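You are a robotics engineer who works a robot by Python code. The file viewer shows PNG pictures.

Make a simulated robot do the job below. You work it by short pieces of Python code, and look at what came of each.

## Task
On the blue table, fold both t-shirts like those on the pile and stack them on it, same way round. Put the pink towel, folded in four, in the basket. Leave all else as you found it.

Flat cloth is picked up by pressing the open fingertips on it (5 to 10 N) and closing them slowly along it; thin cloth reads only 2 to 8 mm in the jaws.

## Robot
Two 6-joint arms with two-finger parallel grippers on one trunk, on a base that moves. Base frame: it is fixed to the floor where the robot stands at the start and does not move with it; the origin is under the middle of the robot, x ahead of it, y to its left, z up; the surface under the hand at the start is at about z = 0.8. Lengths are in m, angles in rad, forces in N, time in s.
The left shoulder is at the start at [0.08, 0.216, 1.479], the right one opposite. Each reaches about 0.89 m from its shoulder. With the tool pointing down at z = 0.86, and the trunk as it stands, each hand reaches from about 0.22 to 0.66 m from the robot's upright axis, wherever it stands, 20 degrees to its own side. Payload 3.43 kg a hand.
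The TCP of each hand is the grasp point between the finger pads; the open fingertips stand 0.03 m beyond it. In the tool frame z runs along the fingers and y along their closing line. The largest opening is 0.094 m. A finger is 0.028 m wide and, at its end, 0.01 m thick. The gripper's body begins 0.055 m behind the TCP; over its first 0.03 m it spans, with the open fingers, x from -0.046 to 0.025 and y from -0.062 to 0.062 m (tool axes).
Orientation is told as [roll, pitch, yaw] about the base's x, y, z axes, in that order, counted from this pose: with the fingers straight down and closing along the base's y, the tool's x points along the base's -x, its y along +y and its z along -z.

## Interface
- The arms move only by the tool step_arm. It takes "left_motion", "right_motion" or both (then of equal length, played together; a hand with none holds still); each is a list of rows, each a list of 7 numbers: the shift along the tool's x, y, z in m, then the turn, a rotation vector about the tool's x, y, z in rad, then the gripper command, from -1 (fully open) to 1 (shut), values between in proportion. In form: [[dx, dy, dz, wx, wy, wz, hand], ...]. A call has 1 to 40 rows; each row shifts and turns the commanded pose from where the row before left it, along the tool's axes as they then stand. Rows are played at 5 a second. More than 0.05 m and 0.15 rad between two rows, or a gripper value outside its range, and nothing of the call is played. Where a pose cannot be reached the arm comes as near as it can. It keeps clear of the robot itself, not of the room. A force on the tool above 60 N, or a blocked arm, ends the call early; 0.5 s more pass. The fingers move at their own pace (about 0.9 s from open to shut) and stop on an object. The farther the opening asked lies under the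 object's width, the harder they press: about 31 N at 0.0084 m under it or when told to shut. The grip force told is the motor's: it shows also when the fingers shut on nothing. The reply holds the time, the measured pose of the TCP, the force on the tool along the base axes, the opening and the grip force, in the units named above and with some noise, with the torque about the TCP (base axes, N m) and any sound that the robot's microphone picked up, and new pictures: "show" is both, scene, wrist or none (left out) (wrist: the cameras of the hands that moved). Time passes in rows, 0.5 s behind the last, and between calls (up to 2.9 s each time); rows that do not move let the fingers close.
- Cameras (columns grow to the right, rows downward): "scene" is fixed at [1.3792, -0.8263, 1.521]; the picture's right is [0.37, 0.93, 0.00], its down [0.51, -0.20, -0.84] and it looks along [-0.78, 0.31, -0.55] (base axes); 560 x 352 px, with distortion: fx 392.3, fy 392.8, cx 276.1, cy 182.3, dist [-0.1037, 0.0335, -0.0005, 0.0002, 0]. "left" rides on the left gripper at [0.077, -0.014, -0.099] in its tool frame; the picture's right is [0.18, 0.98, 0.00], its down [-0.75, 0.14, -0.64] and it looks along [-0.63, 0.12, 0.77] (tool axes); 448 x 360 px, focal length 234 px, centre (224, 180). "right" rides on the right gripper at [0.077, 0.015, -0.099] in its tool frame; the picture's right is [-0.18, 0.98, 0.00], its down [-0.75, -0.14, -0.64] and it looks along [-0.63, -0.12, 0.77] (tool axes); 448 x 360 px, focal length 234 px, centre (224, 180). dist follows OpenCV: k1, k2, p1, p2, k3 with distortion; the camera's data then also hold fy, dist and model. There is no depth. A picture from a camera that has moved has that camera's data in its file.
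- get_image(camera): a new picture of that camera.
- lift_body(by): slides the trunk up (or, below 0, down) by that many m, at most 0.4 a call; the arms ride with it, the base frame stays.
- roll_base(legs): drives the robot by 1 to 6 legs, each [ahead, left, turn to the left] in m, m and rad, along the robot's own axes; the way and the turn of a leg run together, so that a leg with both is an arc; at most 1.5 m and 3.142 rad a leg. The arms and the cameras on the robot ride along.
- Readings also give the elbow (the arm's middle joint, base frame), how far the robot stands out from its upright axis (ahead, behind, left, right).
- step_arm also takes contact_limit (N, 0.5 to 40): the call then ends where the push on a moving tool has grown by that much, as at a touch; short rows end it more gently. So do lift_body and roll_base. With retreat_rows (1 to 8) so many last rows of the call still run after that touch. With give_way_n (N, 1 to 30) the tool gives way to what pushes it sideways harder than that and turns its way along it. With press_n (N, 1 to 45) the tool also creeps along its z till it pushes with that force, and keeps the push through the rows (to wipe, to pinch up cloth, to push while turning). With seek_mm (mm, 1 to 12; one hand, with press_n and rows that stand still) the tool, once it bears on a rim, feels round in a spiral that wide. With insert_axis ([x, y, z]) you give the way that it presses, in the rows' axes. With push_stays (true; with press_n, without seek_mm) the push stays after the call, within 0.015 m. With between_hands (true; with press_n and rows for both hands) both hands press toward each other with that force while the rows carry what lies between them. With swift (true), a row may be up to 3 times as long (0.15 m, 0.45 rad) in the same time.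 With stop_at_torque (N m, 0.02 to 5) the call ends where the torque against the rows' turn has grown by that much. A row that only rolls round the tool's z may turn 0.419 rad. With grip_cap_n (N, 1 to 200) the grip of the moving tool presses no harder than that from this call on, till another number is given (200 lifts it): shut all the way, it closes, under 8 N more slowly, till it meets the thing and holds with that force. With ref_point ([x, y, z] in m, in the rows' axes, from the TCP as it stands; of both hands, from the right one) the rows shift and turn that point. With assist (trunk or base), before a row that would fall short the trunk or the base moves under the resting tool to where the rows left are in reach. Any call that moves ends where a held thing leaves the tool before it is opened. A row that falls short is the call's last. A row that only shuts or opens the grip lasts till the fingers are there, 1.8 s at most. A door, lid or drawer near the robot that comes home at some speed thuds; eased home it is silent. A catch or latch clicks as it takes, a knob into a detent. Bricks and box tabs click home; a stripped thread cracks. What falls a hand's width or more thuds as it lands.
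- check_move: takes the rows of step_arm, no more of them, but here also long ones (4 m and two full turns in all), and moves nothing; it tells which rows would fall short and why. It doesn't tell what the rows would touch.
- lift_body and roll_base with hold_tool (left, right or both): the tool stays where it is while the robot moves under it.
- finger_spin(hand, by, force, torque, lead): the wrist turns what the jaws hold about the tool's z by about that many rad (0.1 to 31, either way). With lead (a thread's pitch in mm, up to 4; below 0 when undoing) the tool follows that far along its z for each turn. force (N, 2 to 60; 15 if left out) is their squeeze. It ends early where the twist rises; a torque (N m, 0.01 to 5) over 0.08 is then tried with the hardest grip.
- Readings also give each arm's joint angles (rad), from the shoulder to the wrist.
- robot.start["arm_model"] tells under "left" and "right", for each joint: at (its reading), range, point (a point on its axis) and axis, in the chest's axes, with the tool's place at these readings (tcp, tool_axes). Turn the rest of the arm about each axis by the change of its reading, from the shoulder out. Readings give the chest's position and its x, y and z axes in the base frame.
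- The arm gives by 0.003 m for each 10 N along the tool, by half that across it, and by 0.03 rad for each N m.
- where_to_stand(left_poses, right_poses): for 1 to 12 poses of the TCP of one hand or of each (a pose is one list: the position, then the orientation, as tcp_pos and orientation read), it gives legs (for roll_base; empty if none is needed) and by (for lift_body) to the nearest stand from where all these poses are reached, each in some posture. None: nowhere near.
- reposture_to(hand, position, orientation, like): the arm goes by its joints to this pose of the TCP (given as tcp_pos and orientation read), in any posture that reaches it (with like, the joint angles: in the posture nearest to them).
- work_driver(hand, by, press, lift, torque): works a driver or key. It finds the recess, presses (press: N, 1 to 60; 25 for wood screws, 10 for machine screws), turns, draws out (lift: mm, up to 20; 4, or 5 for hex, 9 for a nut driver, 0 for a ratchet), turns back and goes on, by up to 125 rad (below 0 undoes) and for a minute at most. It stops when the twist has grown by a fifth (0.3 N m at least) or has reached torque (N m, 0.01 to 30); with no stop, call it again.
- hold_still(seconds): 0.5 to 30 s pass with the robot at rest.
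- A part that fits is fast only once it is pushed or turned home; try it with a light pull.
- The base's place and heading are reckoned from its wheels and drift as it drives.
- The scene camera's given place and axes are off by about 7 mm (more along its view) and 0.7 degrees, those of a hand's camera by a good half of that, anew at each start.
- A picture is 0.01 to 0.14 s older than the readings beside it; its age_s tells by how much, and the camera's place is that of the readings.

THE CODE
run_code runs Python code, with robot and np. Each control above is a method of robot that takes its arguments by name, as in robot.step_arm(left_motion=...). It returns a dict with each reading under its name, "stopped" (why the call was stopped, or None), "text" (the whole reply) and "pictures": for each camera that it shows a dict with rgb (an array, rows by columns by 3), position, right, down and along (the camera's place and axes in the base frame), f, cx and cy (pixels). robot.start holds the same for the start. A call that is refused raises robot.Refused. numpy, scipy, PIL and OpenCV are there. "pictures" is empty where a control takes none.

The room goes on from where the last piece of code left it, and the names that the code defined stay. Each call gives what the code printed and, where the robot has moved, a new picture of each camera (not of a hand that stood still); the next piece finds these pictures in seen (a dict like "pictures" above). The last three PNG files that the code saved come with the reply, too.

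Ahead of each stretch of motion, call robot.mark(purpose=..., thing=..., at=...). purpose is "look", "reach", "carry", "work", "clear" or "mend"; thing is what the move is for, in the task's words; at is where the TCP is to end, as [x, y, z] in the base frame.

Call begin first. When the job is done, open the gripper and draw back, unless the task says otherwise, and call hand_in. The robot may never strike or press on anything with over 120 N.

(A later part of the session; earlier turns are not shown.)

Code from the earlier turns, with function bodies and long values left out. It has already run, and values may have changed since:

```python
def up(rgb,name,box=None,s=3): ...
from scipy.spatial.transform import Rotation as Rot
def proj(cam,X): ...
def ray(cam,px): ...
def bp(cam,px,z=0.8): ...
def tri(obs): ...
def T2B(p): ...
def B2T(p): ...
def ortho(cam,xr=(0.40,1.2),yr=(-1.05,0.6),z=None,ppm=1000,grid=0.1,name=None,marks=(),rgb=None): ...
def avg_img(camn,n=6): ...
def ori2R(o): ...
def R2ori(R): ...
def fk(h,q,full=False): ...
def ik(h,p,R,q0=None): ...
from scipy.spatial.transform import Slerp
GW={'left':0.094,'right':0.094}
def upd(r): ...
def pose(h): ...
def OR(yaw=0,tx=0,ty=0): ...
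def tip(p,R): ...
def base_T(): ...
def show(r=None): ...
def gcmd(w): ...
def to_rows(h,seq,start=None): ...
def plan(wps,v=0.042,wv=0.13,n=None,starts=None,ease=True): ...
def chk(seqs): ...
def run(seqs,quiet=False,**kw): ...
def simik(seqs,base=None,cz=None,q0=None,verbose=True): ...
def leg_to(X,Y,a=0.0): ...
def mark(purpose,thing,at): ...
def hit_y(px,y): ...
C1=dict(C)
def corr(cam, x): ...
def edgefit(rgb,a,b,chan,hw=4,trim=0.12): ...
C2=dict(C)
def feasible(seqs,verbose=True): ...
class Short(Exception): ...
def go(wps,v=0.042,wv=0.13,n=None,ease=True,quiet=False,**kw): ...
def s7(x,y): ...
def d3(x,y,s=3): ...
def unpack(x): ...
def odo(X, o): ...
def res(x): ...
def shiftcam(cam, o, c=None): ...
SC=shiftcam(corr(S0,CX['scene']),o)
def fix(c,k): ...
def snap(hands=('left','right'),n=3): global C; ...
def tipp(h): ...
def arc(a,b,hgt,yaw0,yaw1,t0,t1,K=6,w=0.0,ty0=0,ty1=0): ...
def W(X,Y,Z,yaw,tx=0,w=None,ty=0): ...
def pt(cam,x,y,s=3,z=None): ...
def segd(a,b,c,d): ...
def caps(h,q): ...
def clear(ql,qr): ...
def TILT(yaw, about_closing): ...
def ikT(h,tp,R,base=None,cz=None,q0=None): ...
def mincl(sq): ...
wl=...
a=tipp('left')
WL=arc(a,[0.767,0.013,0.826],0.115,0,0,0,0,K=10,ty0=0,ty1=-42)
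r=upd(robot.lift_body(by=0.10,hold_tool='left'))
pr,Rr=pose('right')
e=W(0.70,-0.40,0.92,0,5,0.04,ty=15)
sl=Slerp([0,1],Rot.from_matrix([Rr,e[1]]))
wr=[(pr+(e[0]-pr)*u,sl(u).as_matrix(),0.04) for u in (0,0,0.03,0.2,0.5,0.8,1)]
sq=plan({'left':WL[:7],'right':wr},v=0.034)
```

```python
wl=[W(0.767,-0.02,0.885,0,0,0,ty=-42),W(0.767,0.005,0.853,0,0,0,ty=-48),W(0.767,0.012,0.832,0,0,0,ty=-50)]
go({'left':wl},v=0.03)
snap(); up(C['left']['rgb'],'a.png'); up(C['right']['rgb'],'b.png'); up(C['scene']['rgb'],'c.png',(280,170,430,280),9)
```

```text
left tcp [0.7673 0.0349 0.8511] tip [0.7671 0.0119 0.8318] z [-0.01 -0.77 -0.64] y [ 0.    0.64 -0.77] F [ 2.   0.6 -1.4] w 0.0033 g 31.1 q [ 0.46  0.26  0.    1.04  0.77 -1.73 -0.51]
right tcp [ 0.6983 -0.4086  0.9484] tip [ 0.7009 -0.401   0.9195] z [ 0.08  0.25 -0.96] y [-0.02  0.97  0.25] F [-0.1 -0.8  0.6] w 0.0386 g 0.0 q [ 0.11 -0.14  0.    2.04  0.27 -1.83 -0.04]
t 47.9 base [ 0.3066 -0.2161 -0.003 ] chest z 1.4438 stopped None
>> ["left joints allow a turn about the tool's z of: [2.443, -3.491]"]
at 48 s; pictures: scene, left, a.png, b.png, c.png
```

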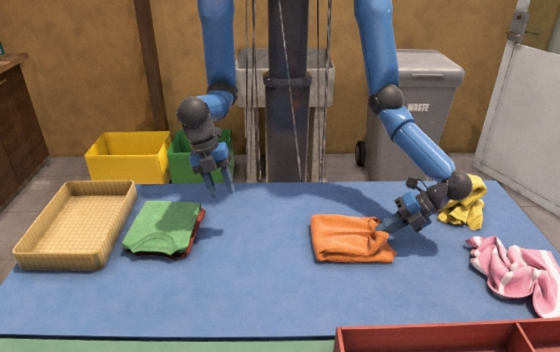

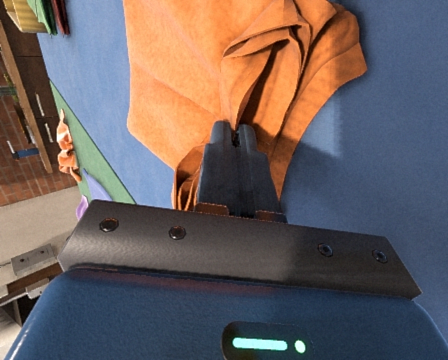

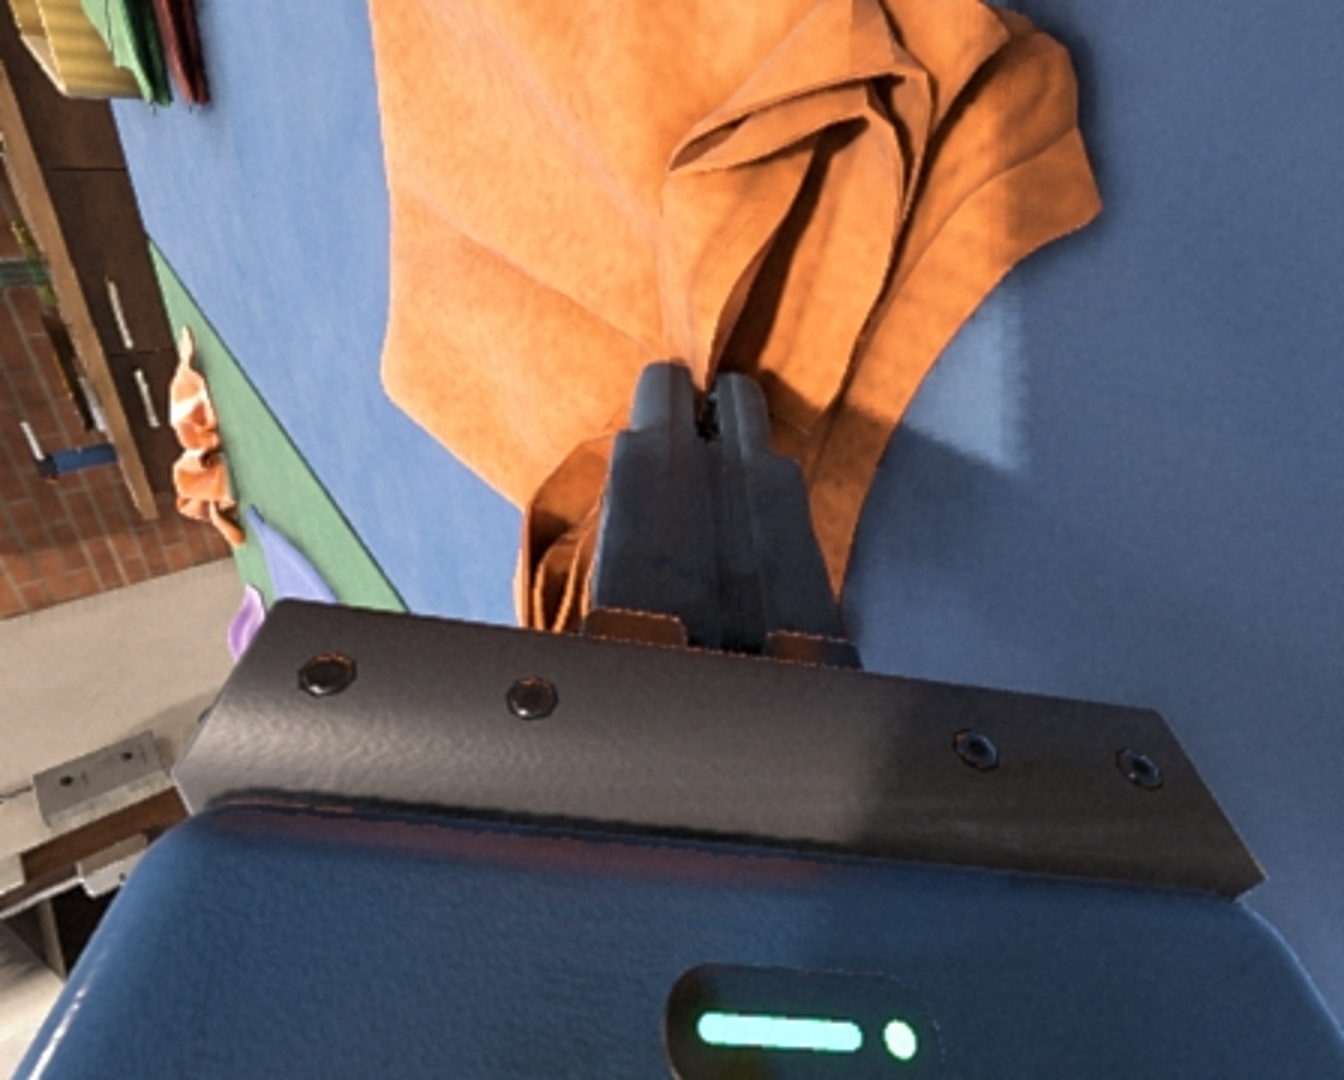

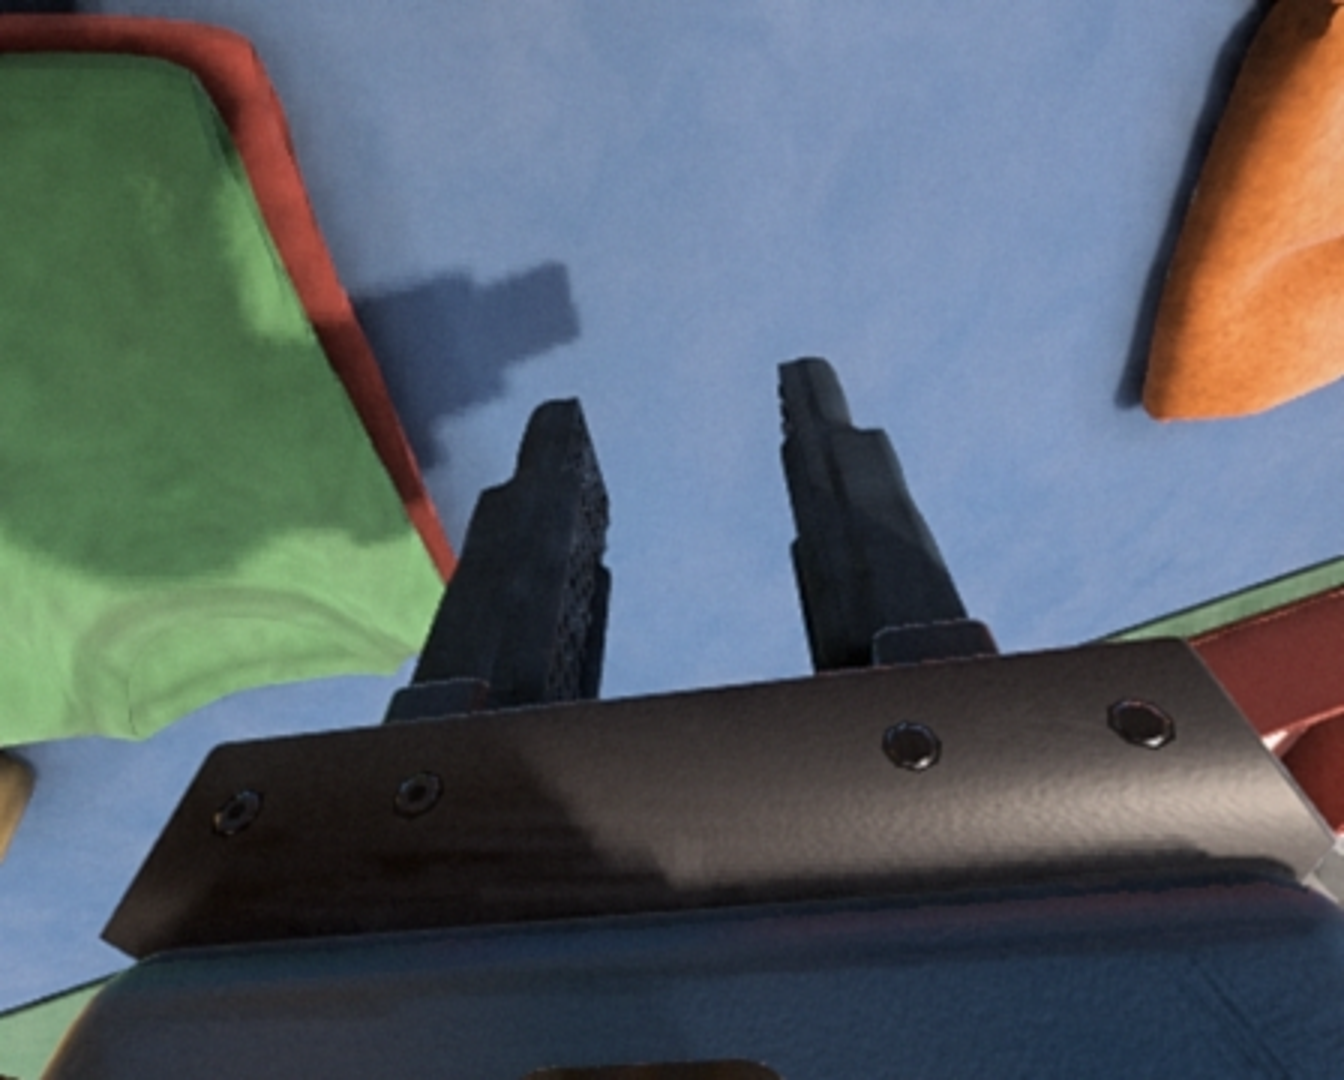

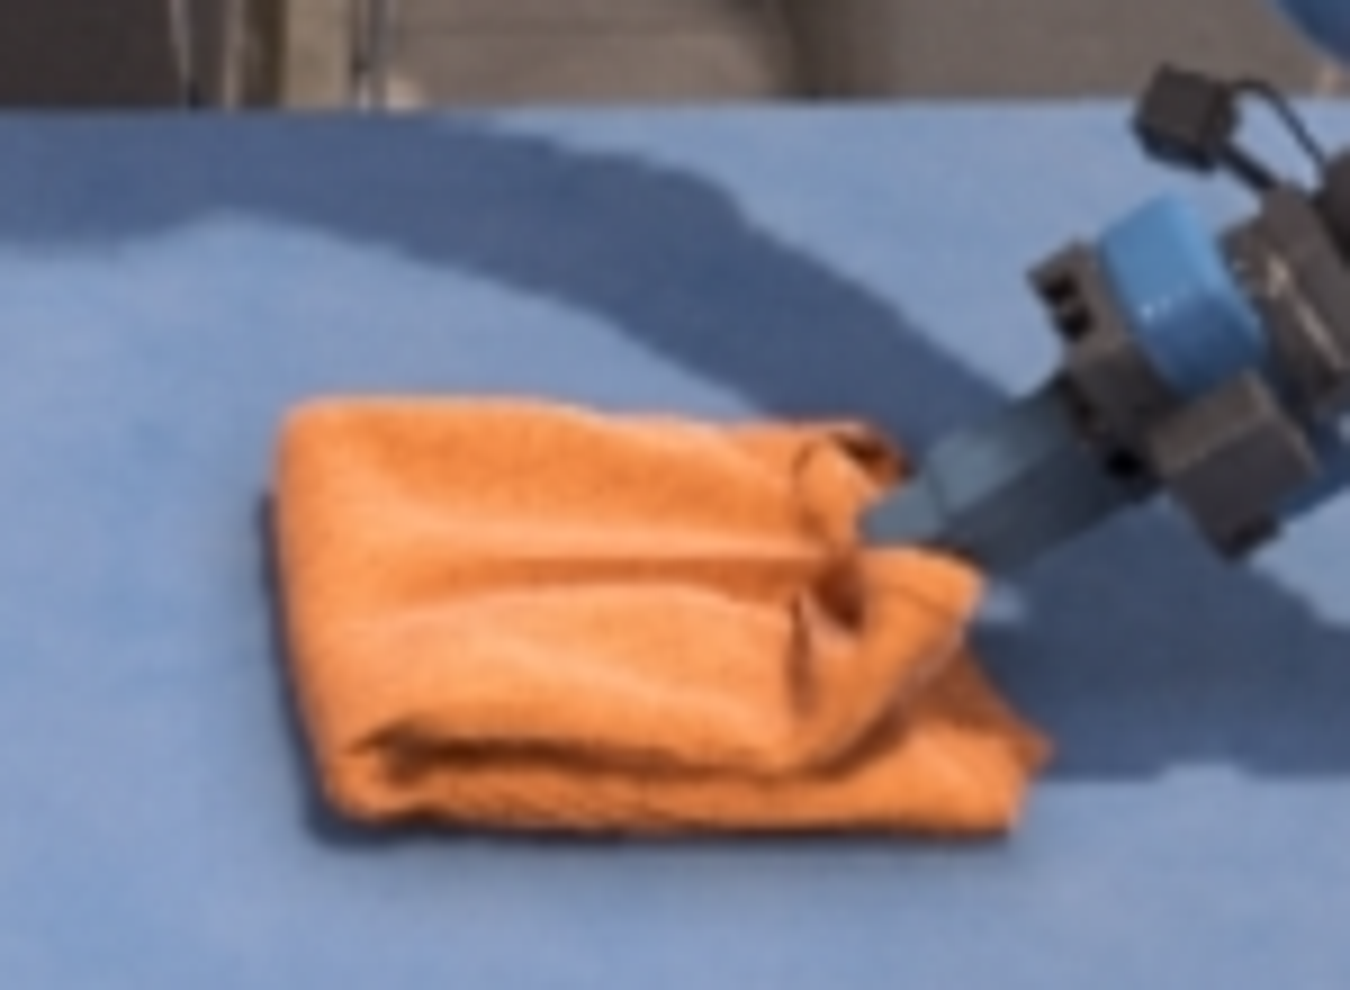

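```python
wl=[W(0.767,0.013,0.840,0,0,0.018,ty=-42),W(0.767,0.020,0.840,0,0,0.028,ty=-24),W(0.767,0.058,0.830,0,0,0.028,ty=-6),W(0.75,0.085,0.885,0,4,0.04,ty=-14)]
mark('clear','orange t-shirt',wl[-1][0])
go({'left':wl},v=0.025,wv=0.12)
snap(); up(C['left']['rgb'],'a.png'); up(C['scene']['rgb'],'c.png',(280,170,430,280),9)
```

```text
left tcp [0.7469 0.0922 0.9142] tip [0.7491 0.0849 0.8852] z [ 0.07 -0.24 -0.97] y [ 0.01  0.97 -0.24] F [ 0.9 -0.1 -0.6] w 0.0386 g 0.1 q [ 0.38  0.05  0.    1.73  0.26 -1.8  -0.32]
right tcp [ 0.6982 -0.4086  0.9484] tip [ 0.7007 -0.401   0.9195] z [ 0.08  0.25 -0.96] y [-0.02  0.97  0.25] F [ 0.3 -1.  -0.3] w 0.0386 g 0.1 q [ 0.11 -0.14  0.    2.04  0.27 -1.83 -0.04]
t 50.5 base [ 0.3066 -0.2161 -0.003 ] chest z 1.4438 stopped None
>> ["left joints allow a turn about the tool's z of: [2.618, -3.316]"]
at 50 s; pictures: scene, left, a.png, c.png
```

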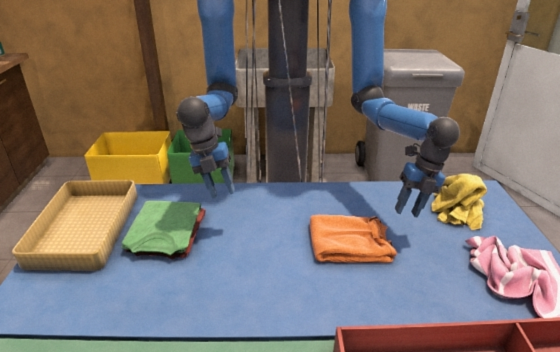

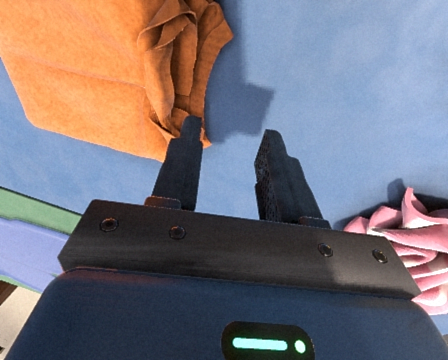

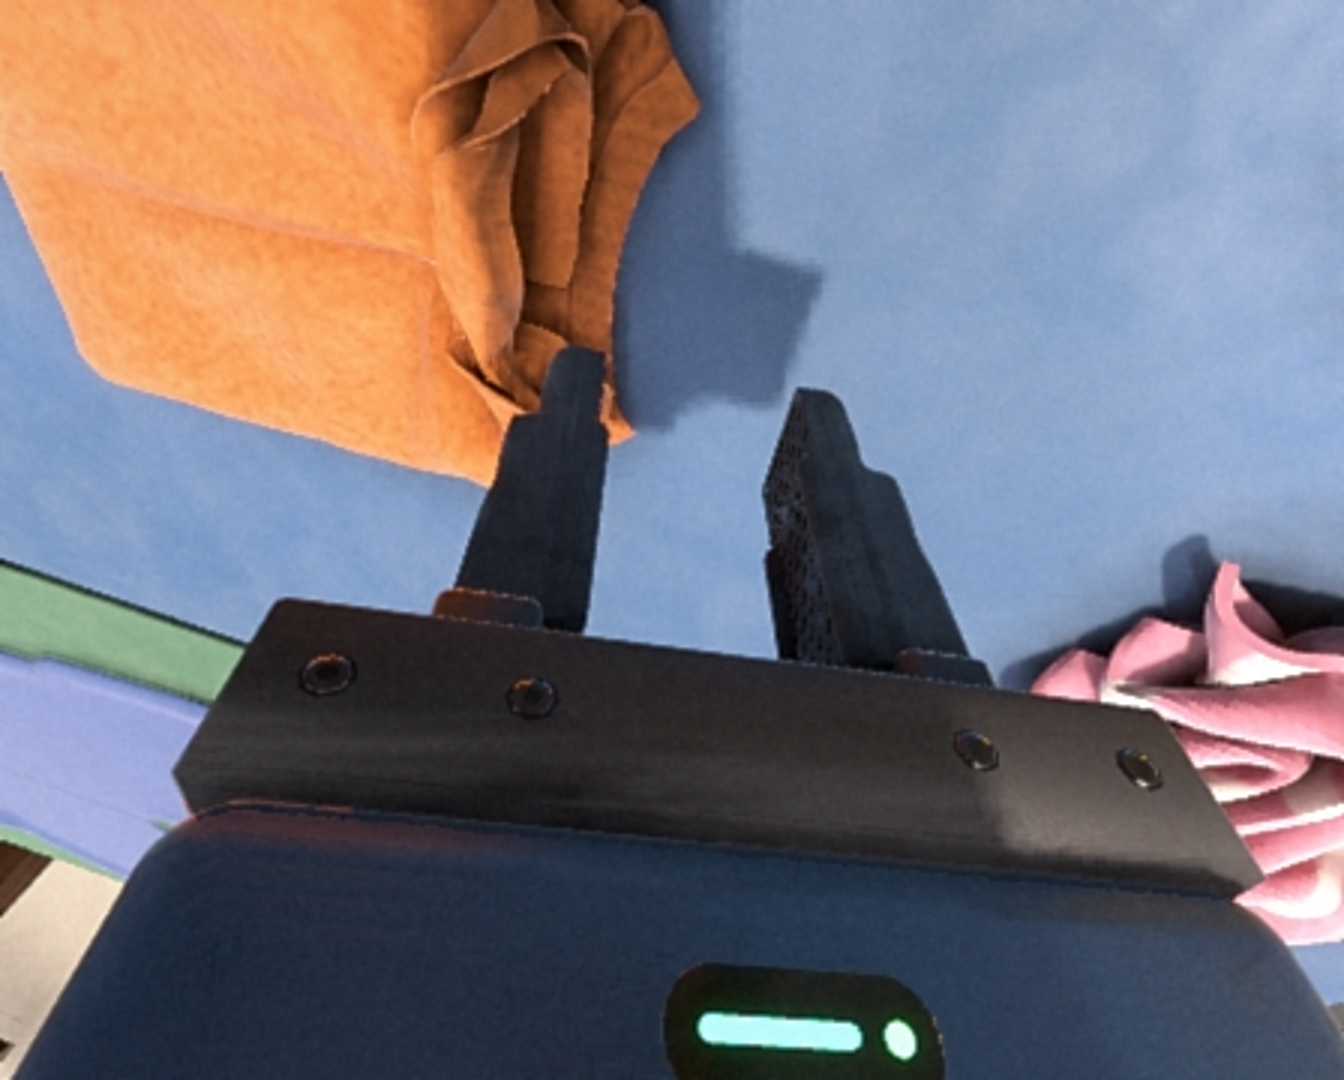

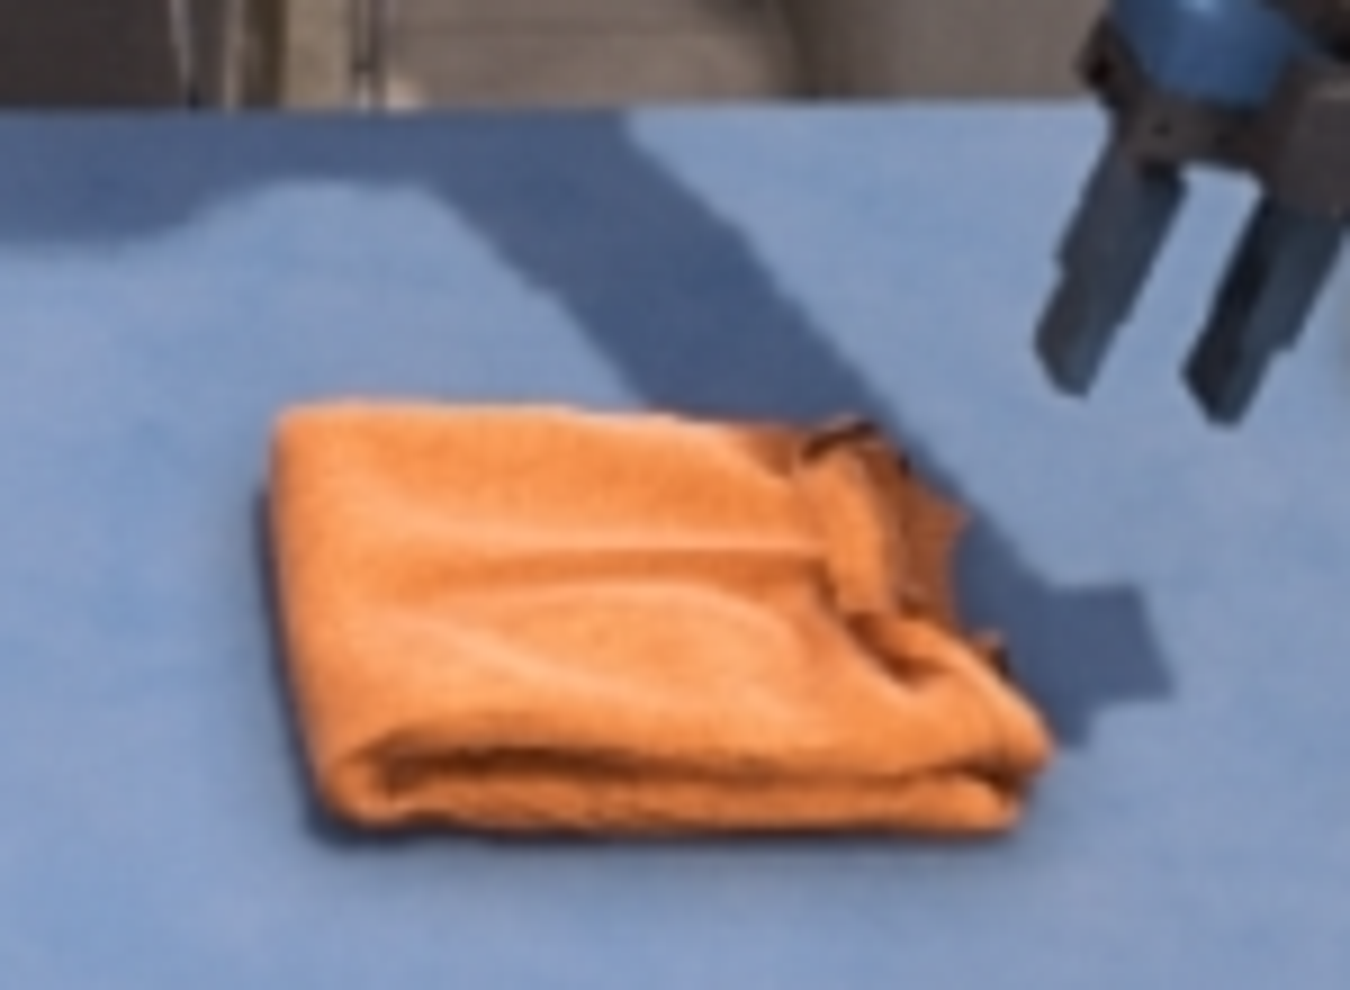

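```python
def tr(*obs):
    X,e=tri([(C[c] if isinstance(c,str) else c,px) for c,px in obs]); return B2T(X).round(4),np.round(e,4)
def s9(x,y): return (280+x/9,170+y/9)
print('curl',tr(('left',d3(413,112)),('scene',s9(800,455))))
print('curl2',tr(('left',d3(588,42)),('scene',s9(862,420))))
print('mid',tr(('left',d3(498,372)),('scene',s9(890,612))))
print('roll far top',tr(('left',d3(90,370)),('scene',s9(335,770)),('right',d3(1165,418))))
ortho(C['scene'],name='a.png',xr=(0.62,0.9),yr=(-0.24,0.1),ppm=3000,grid=0.02,z=0.82)
ortho(C['right'],name='b.png',xr=(0.62,0.9),yr=(-0.24,0.1),ppm=3000,grid=0.02,z=0.815)
ortho(C['left'],name='c.png',xr=(0.62,0.9),yr=(-0.24,0.1),ppm=3000,grid=0.02,z=0.82)
```

```text
curl (array([ 0.7206, -0.0026,  0.8363]), array([0., 0.]))
curl2 (array([0.6956, 0.0304, 0.8262]), array([0.0071, 0.0071]))
mid (array([0.7895, 0.0143, 0.8301]), array([0.0036, 0.0036]))
roll far top (array([ 0.8457, -0.1568,  0.8247]), array([0.0047, 0.0016, 0.0043]))
at 50 s; pictures: a.png, b.png, c.png
```

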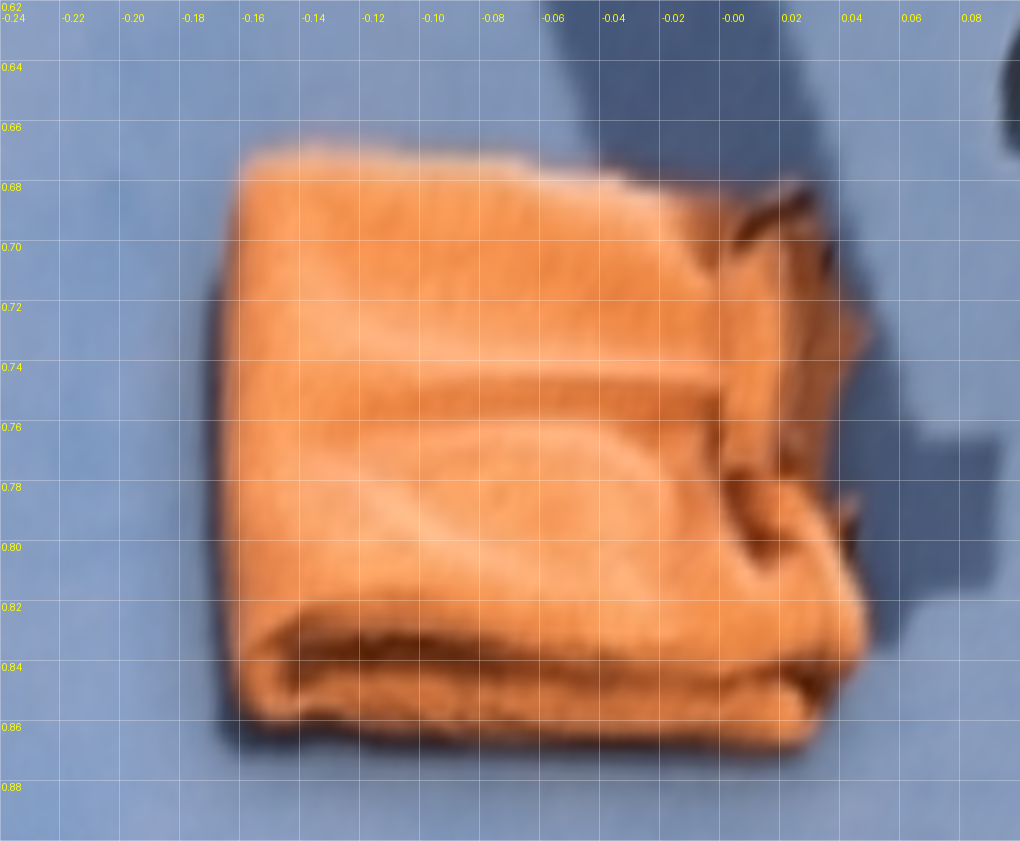

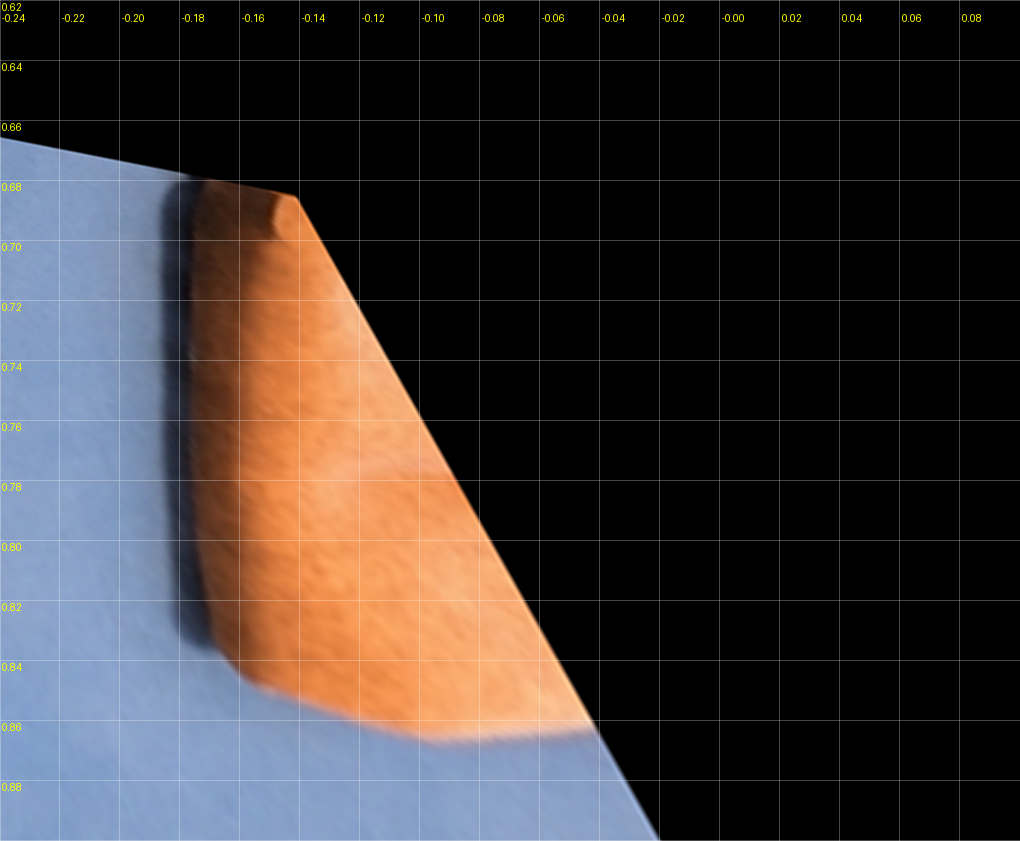

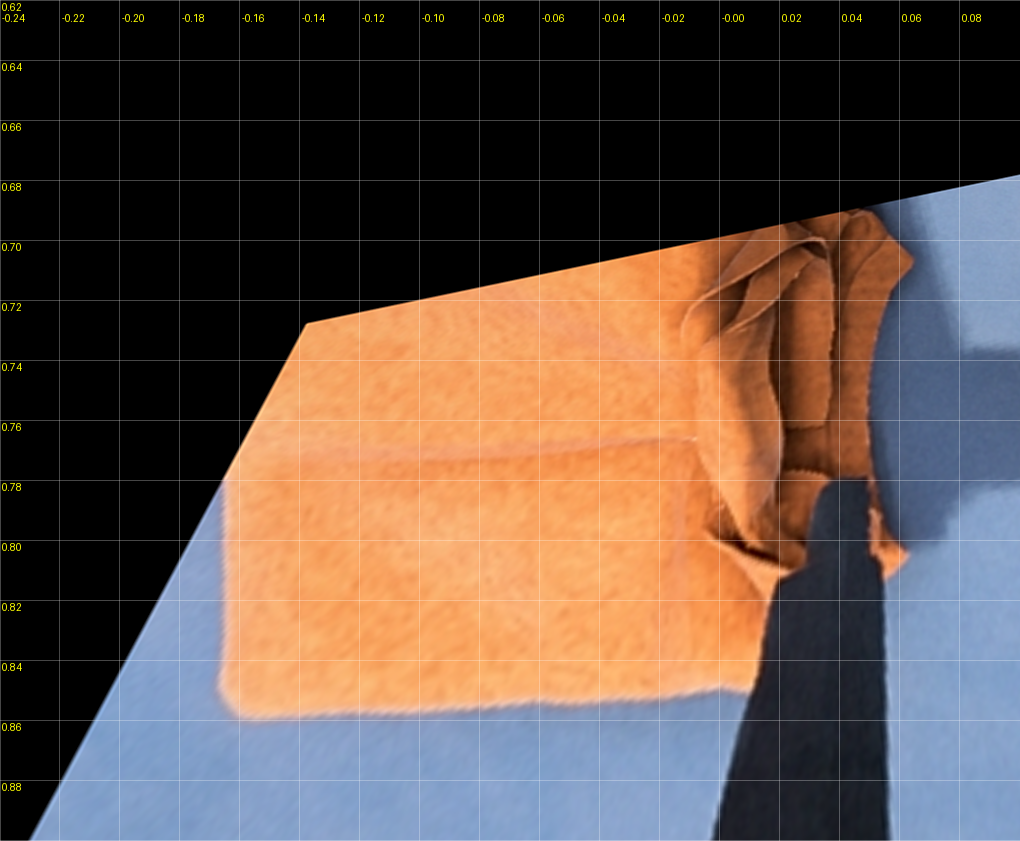

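```python
ortho(fix(C2['right'],'right'),name='a.png',xr=(0.56,0.9),yr=(-0.72,-0.42),ppm=3000,grid=0.02,z=0.831)
ortho(fix(C1['right'],'right'),name='b.png',xr=(0.56,0.9),yr=(-0.72,-0.42),ppm=3000,grid=0.02,z=0.831)
ortho(SC,name='c.png',xr=(0.56,0.9),yr=(-0.72,-0.42),ppm=3000,grid=0.02,z=0.831)
```

```text
at 50 s; pictures: a.png, b.png, c.png
```

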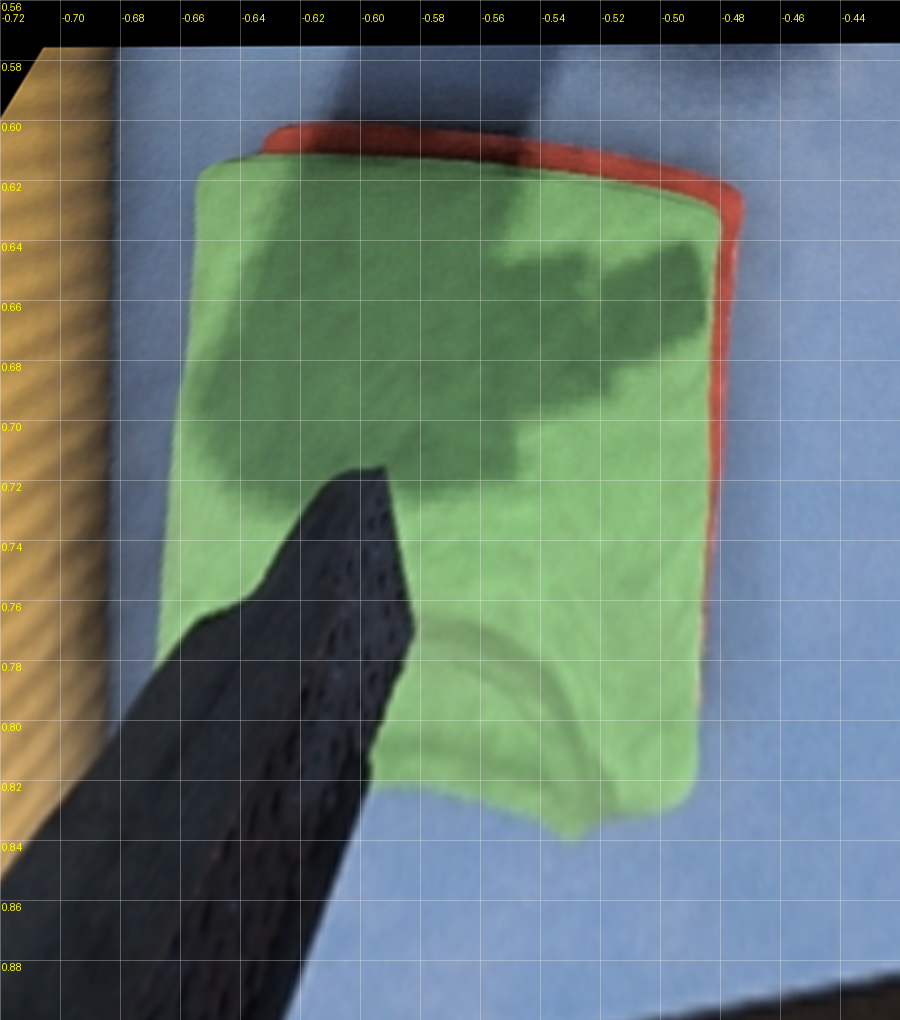

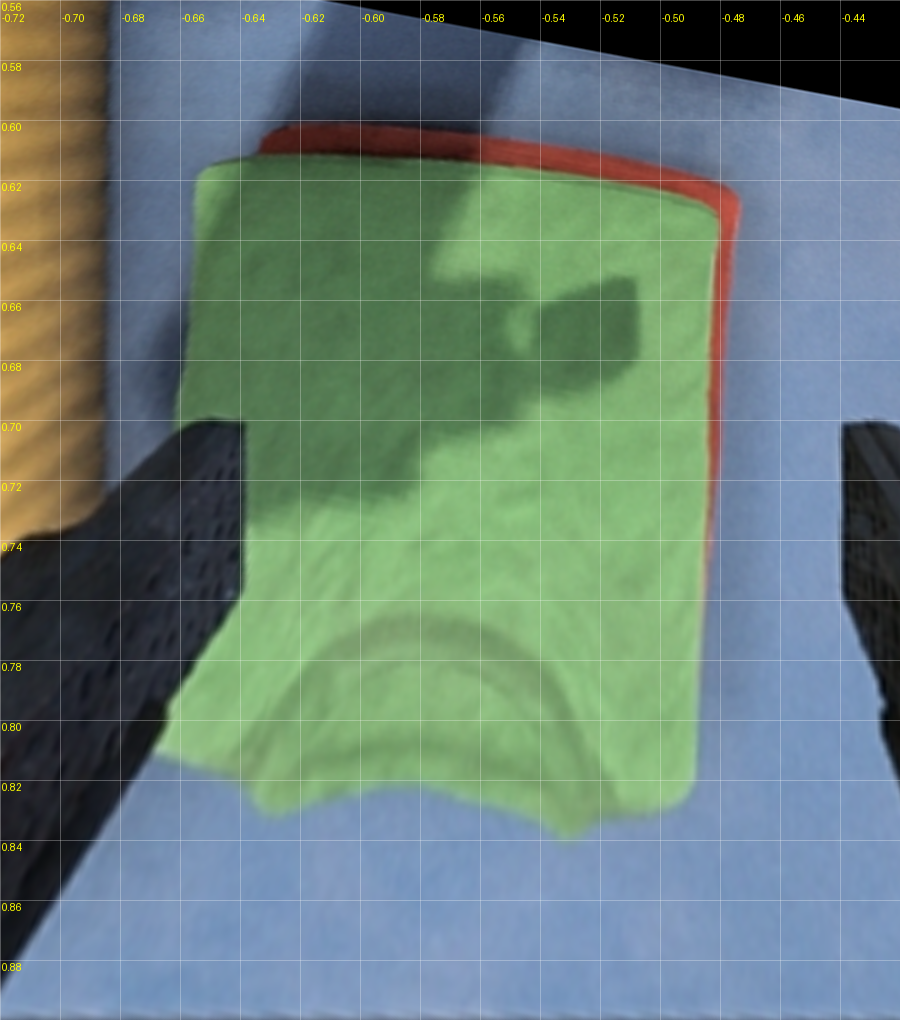

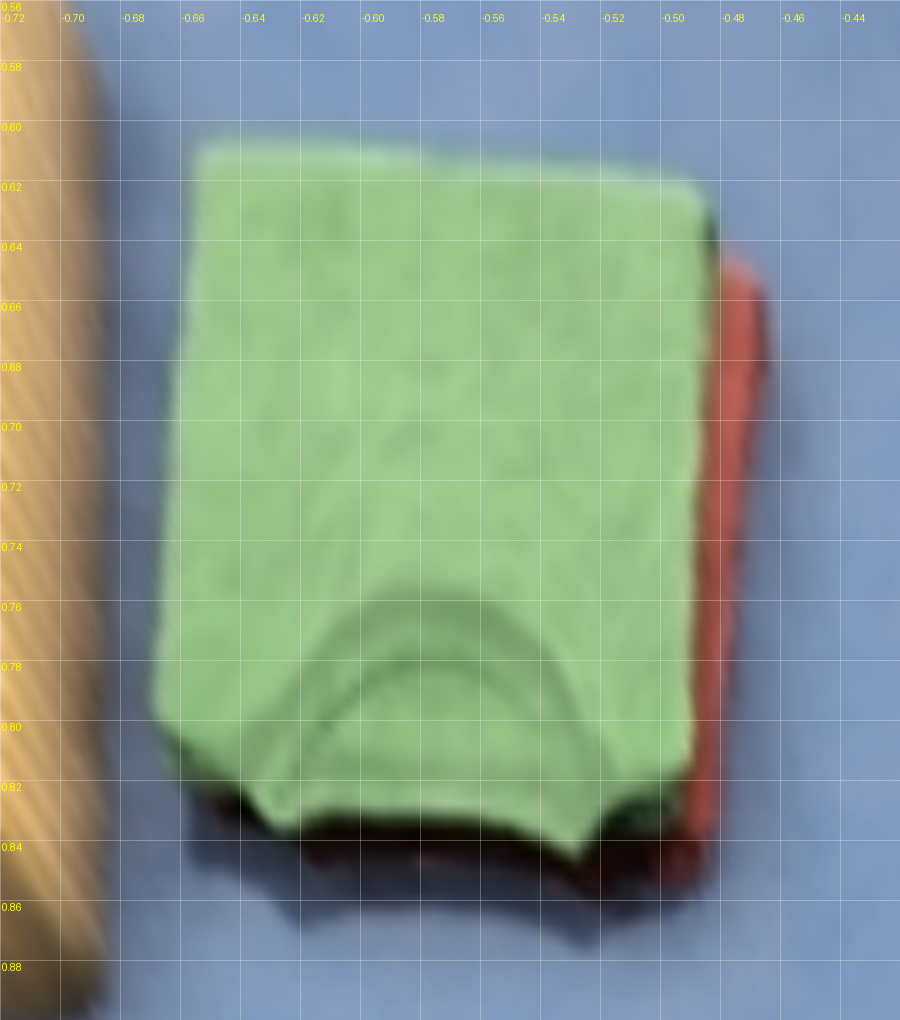

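```python
wl=[W(0.75,0.03,0.875,-45,0,0.04,ty=-8),W(0.752,-0.028,0.848,-85,0,0.04),W(0.752,-0.026,0.827,-90,0,0.04),W(0.752,0.0,0.822,-90,0,0.04),W(0.752,0.024,0.8145,-90,0,0.04)]
wr=[W(0.73,-0.32,0.895,0,3,0.05,ty=32),W(0.757,-0.245,0.865,0,0,0.055,ty=52),W(0.762,-0.215,0.848,0,0,0.055,ty=58),W(0.763,-0.195,0.840,0,0,0.055,ty=60),W(0.763,-0.18,0.8365,0,0,0.055,ty=60)]
sq=plan({'left':wl,'right':wr},v=0.035); simik(sq); print(mincl(sq))
mark('reach','orange t-shirt: its fold, and smooth the hem',wr[-1][0])
if feasible(sq): run(sq)
snap(); up(C['left']['rgb'],'a.png'); up(C['right']['rgb'],'b.png'); up(C['scene']['rgb'],'c.png',(260,170,430,280),8)
```

```text
left n 16 maxerr 0.0000 at 14 maxdq [0.07 0.   0.05 0.02 0.05 0.1 ] qmin [-0.07  0.03  1.55 -0.   -1.81 -1.64] qmax [ 0.38  0.05  1.73  0.25 -1.58 -0.39]
right n 16 maxerr 0.0000 at 11 maxdq [0.05 0.05 0.16 0.1  0.09 0.08] qmin [-0.13 -0.14  1.09  0.3  -1.82 -0.23] qmax [ 0.09  0.15  2.02  1.1  -1.3   0.04]
(np.float64(0.14890456177920225), 'body', 'fing', 13)
left tcp [0.7522 0.0248 0.8438] tip [0.7522 0.0249 0.8138] z [-0.  0. -1.] y [ 1. -0. -0.] F [ 1.7 -0.5 -1.3] w 0.0386 g 0.0 q [ 0.06  0.03  0.    1.55 -0.   -1.58 -1.63]
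right tcp [ 0.7643 -0.2056  0.8521] tip [ 0.7644 -0.1796  0.8371] z [ 0.01  0.87 -0.5 ] y [0.01 0.5  0.87] F [ 1.1 -1.1  1.3] w 0.0554 g 0.1 q [-0.12  0.15  0.    1.1   1.1  -1.31 -0.22]
t 54.1 base [ 0.3066 -0.2161 -0.003 ] chest z 1.4438 stopped None
>> ["left joints allow a turn about the tool's z of: [1.222, -4.538]", "right joints allow a turn about the tool's z of: [3.142, -2.793]"]
at 54 s; pictures: scene, right, left, a.png, b.png, c.png
```

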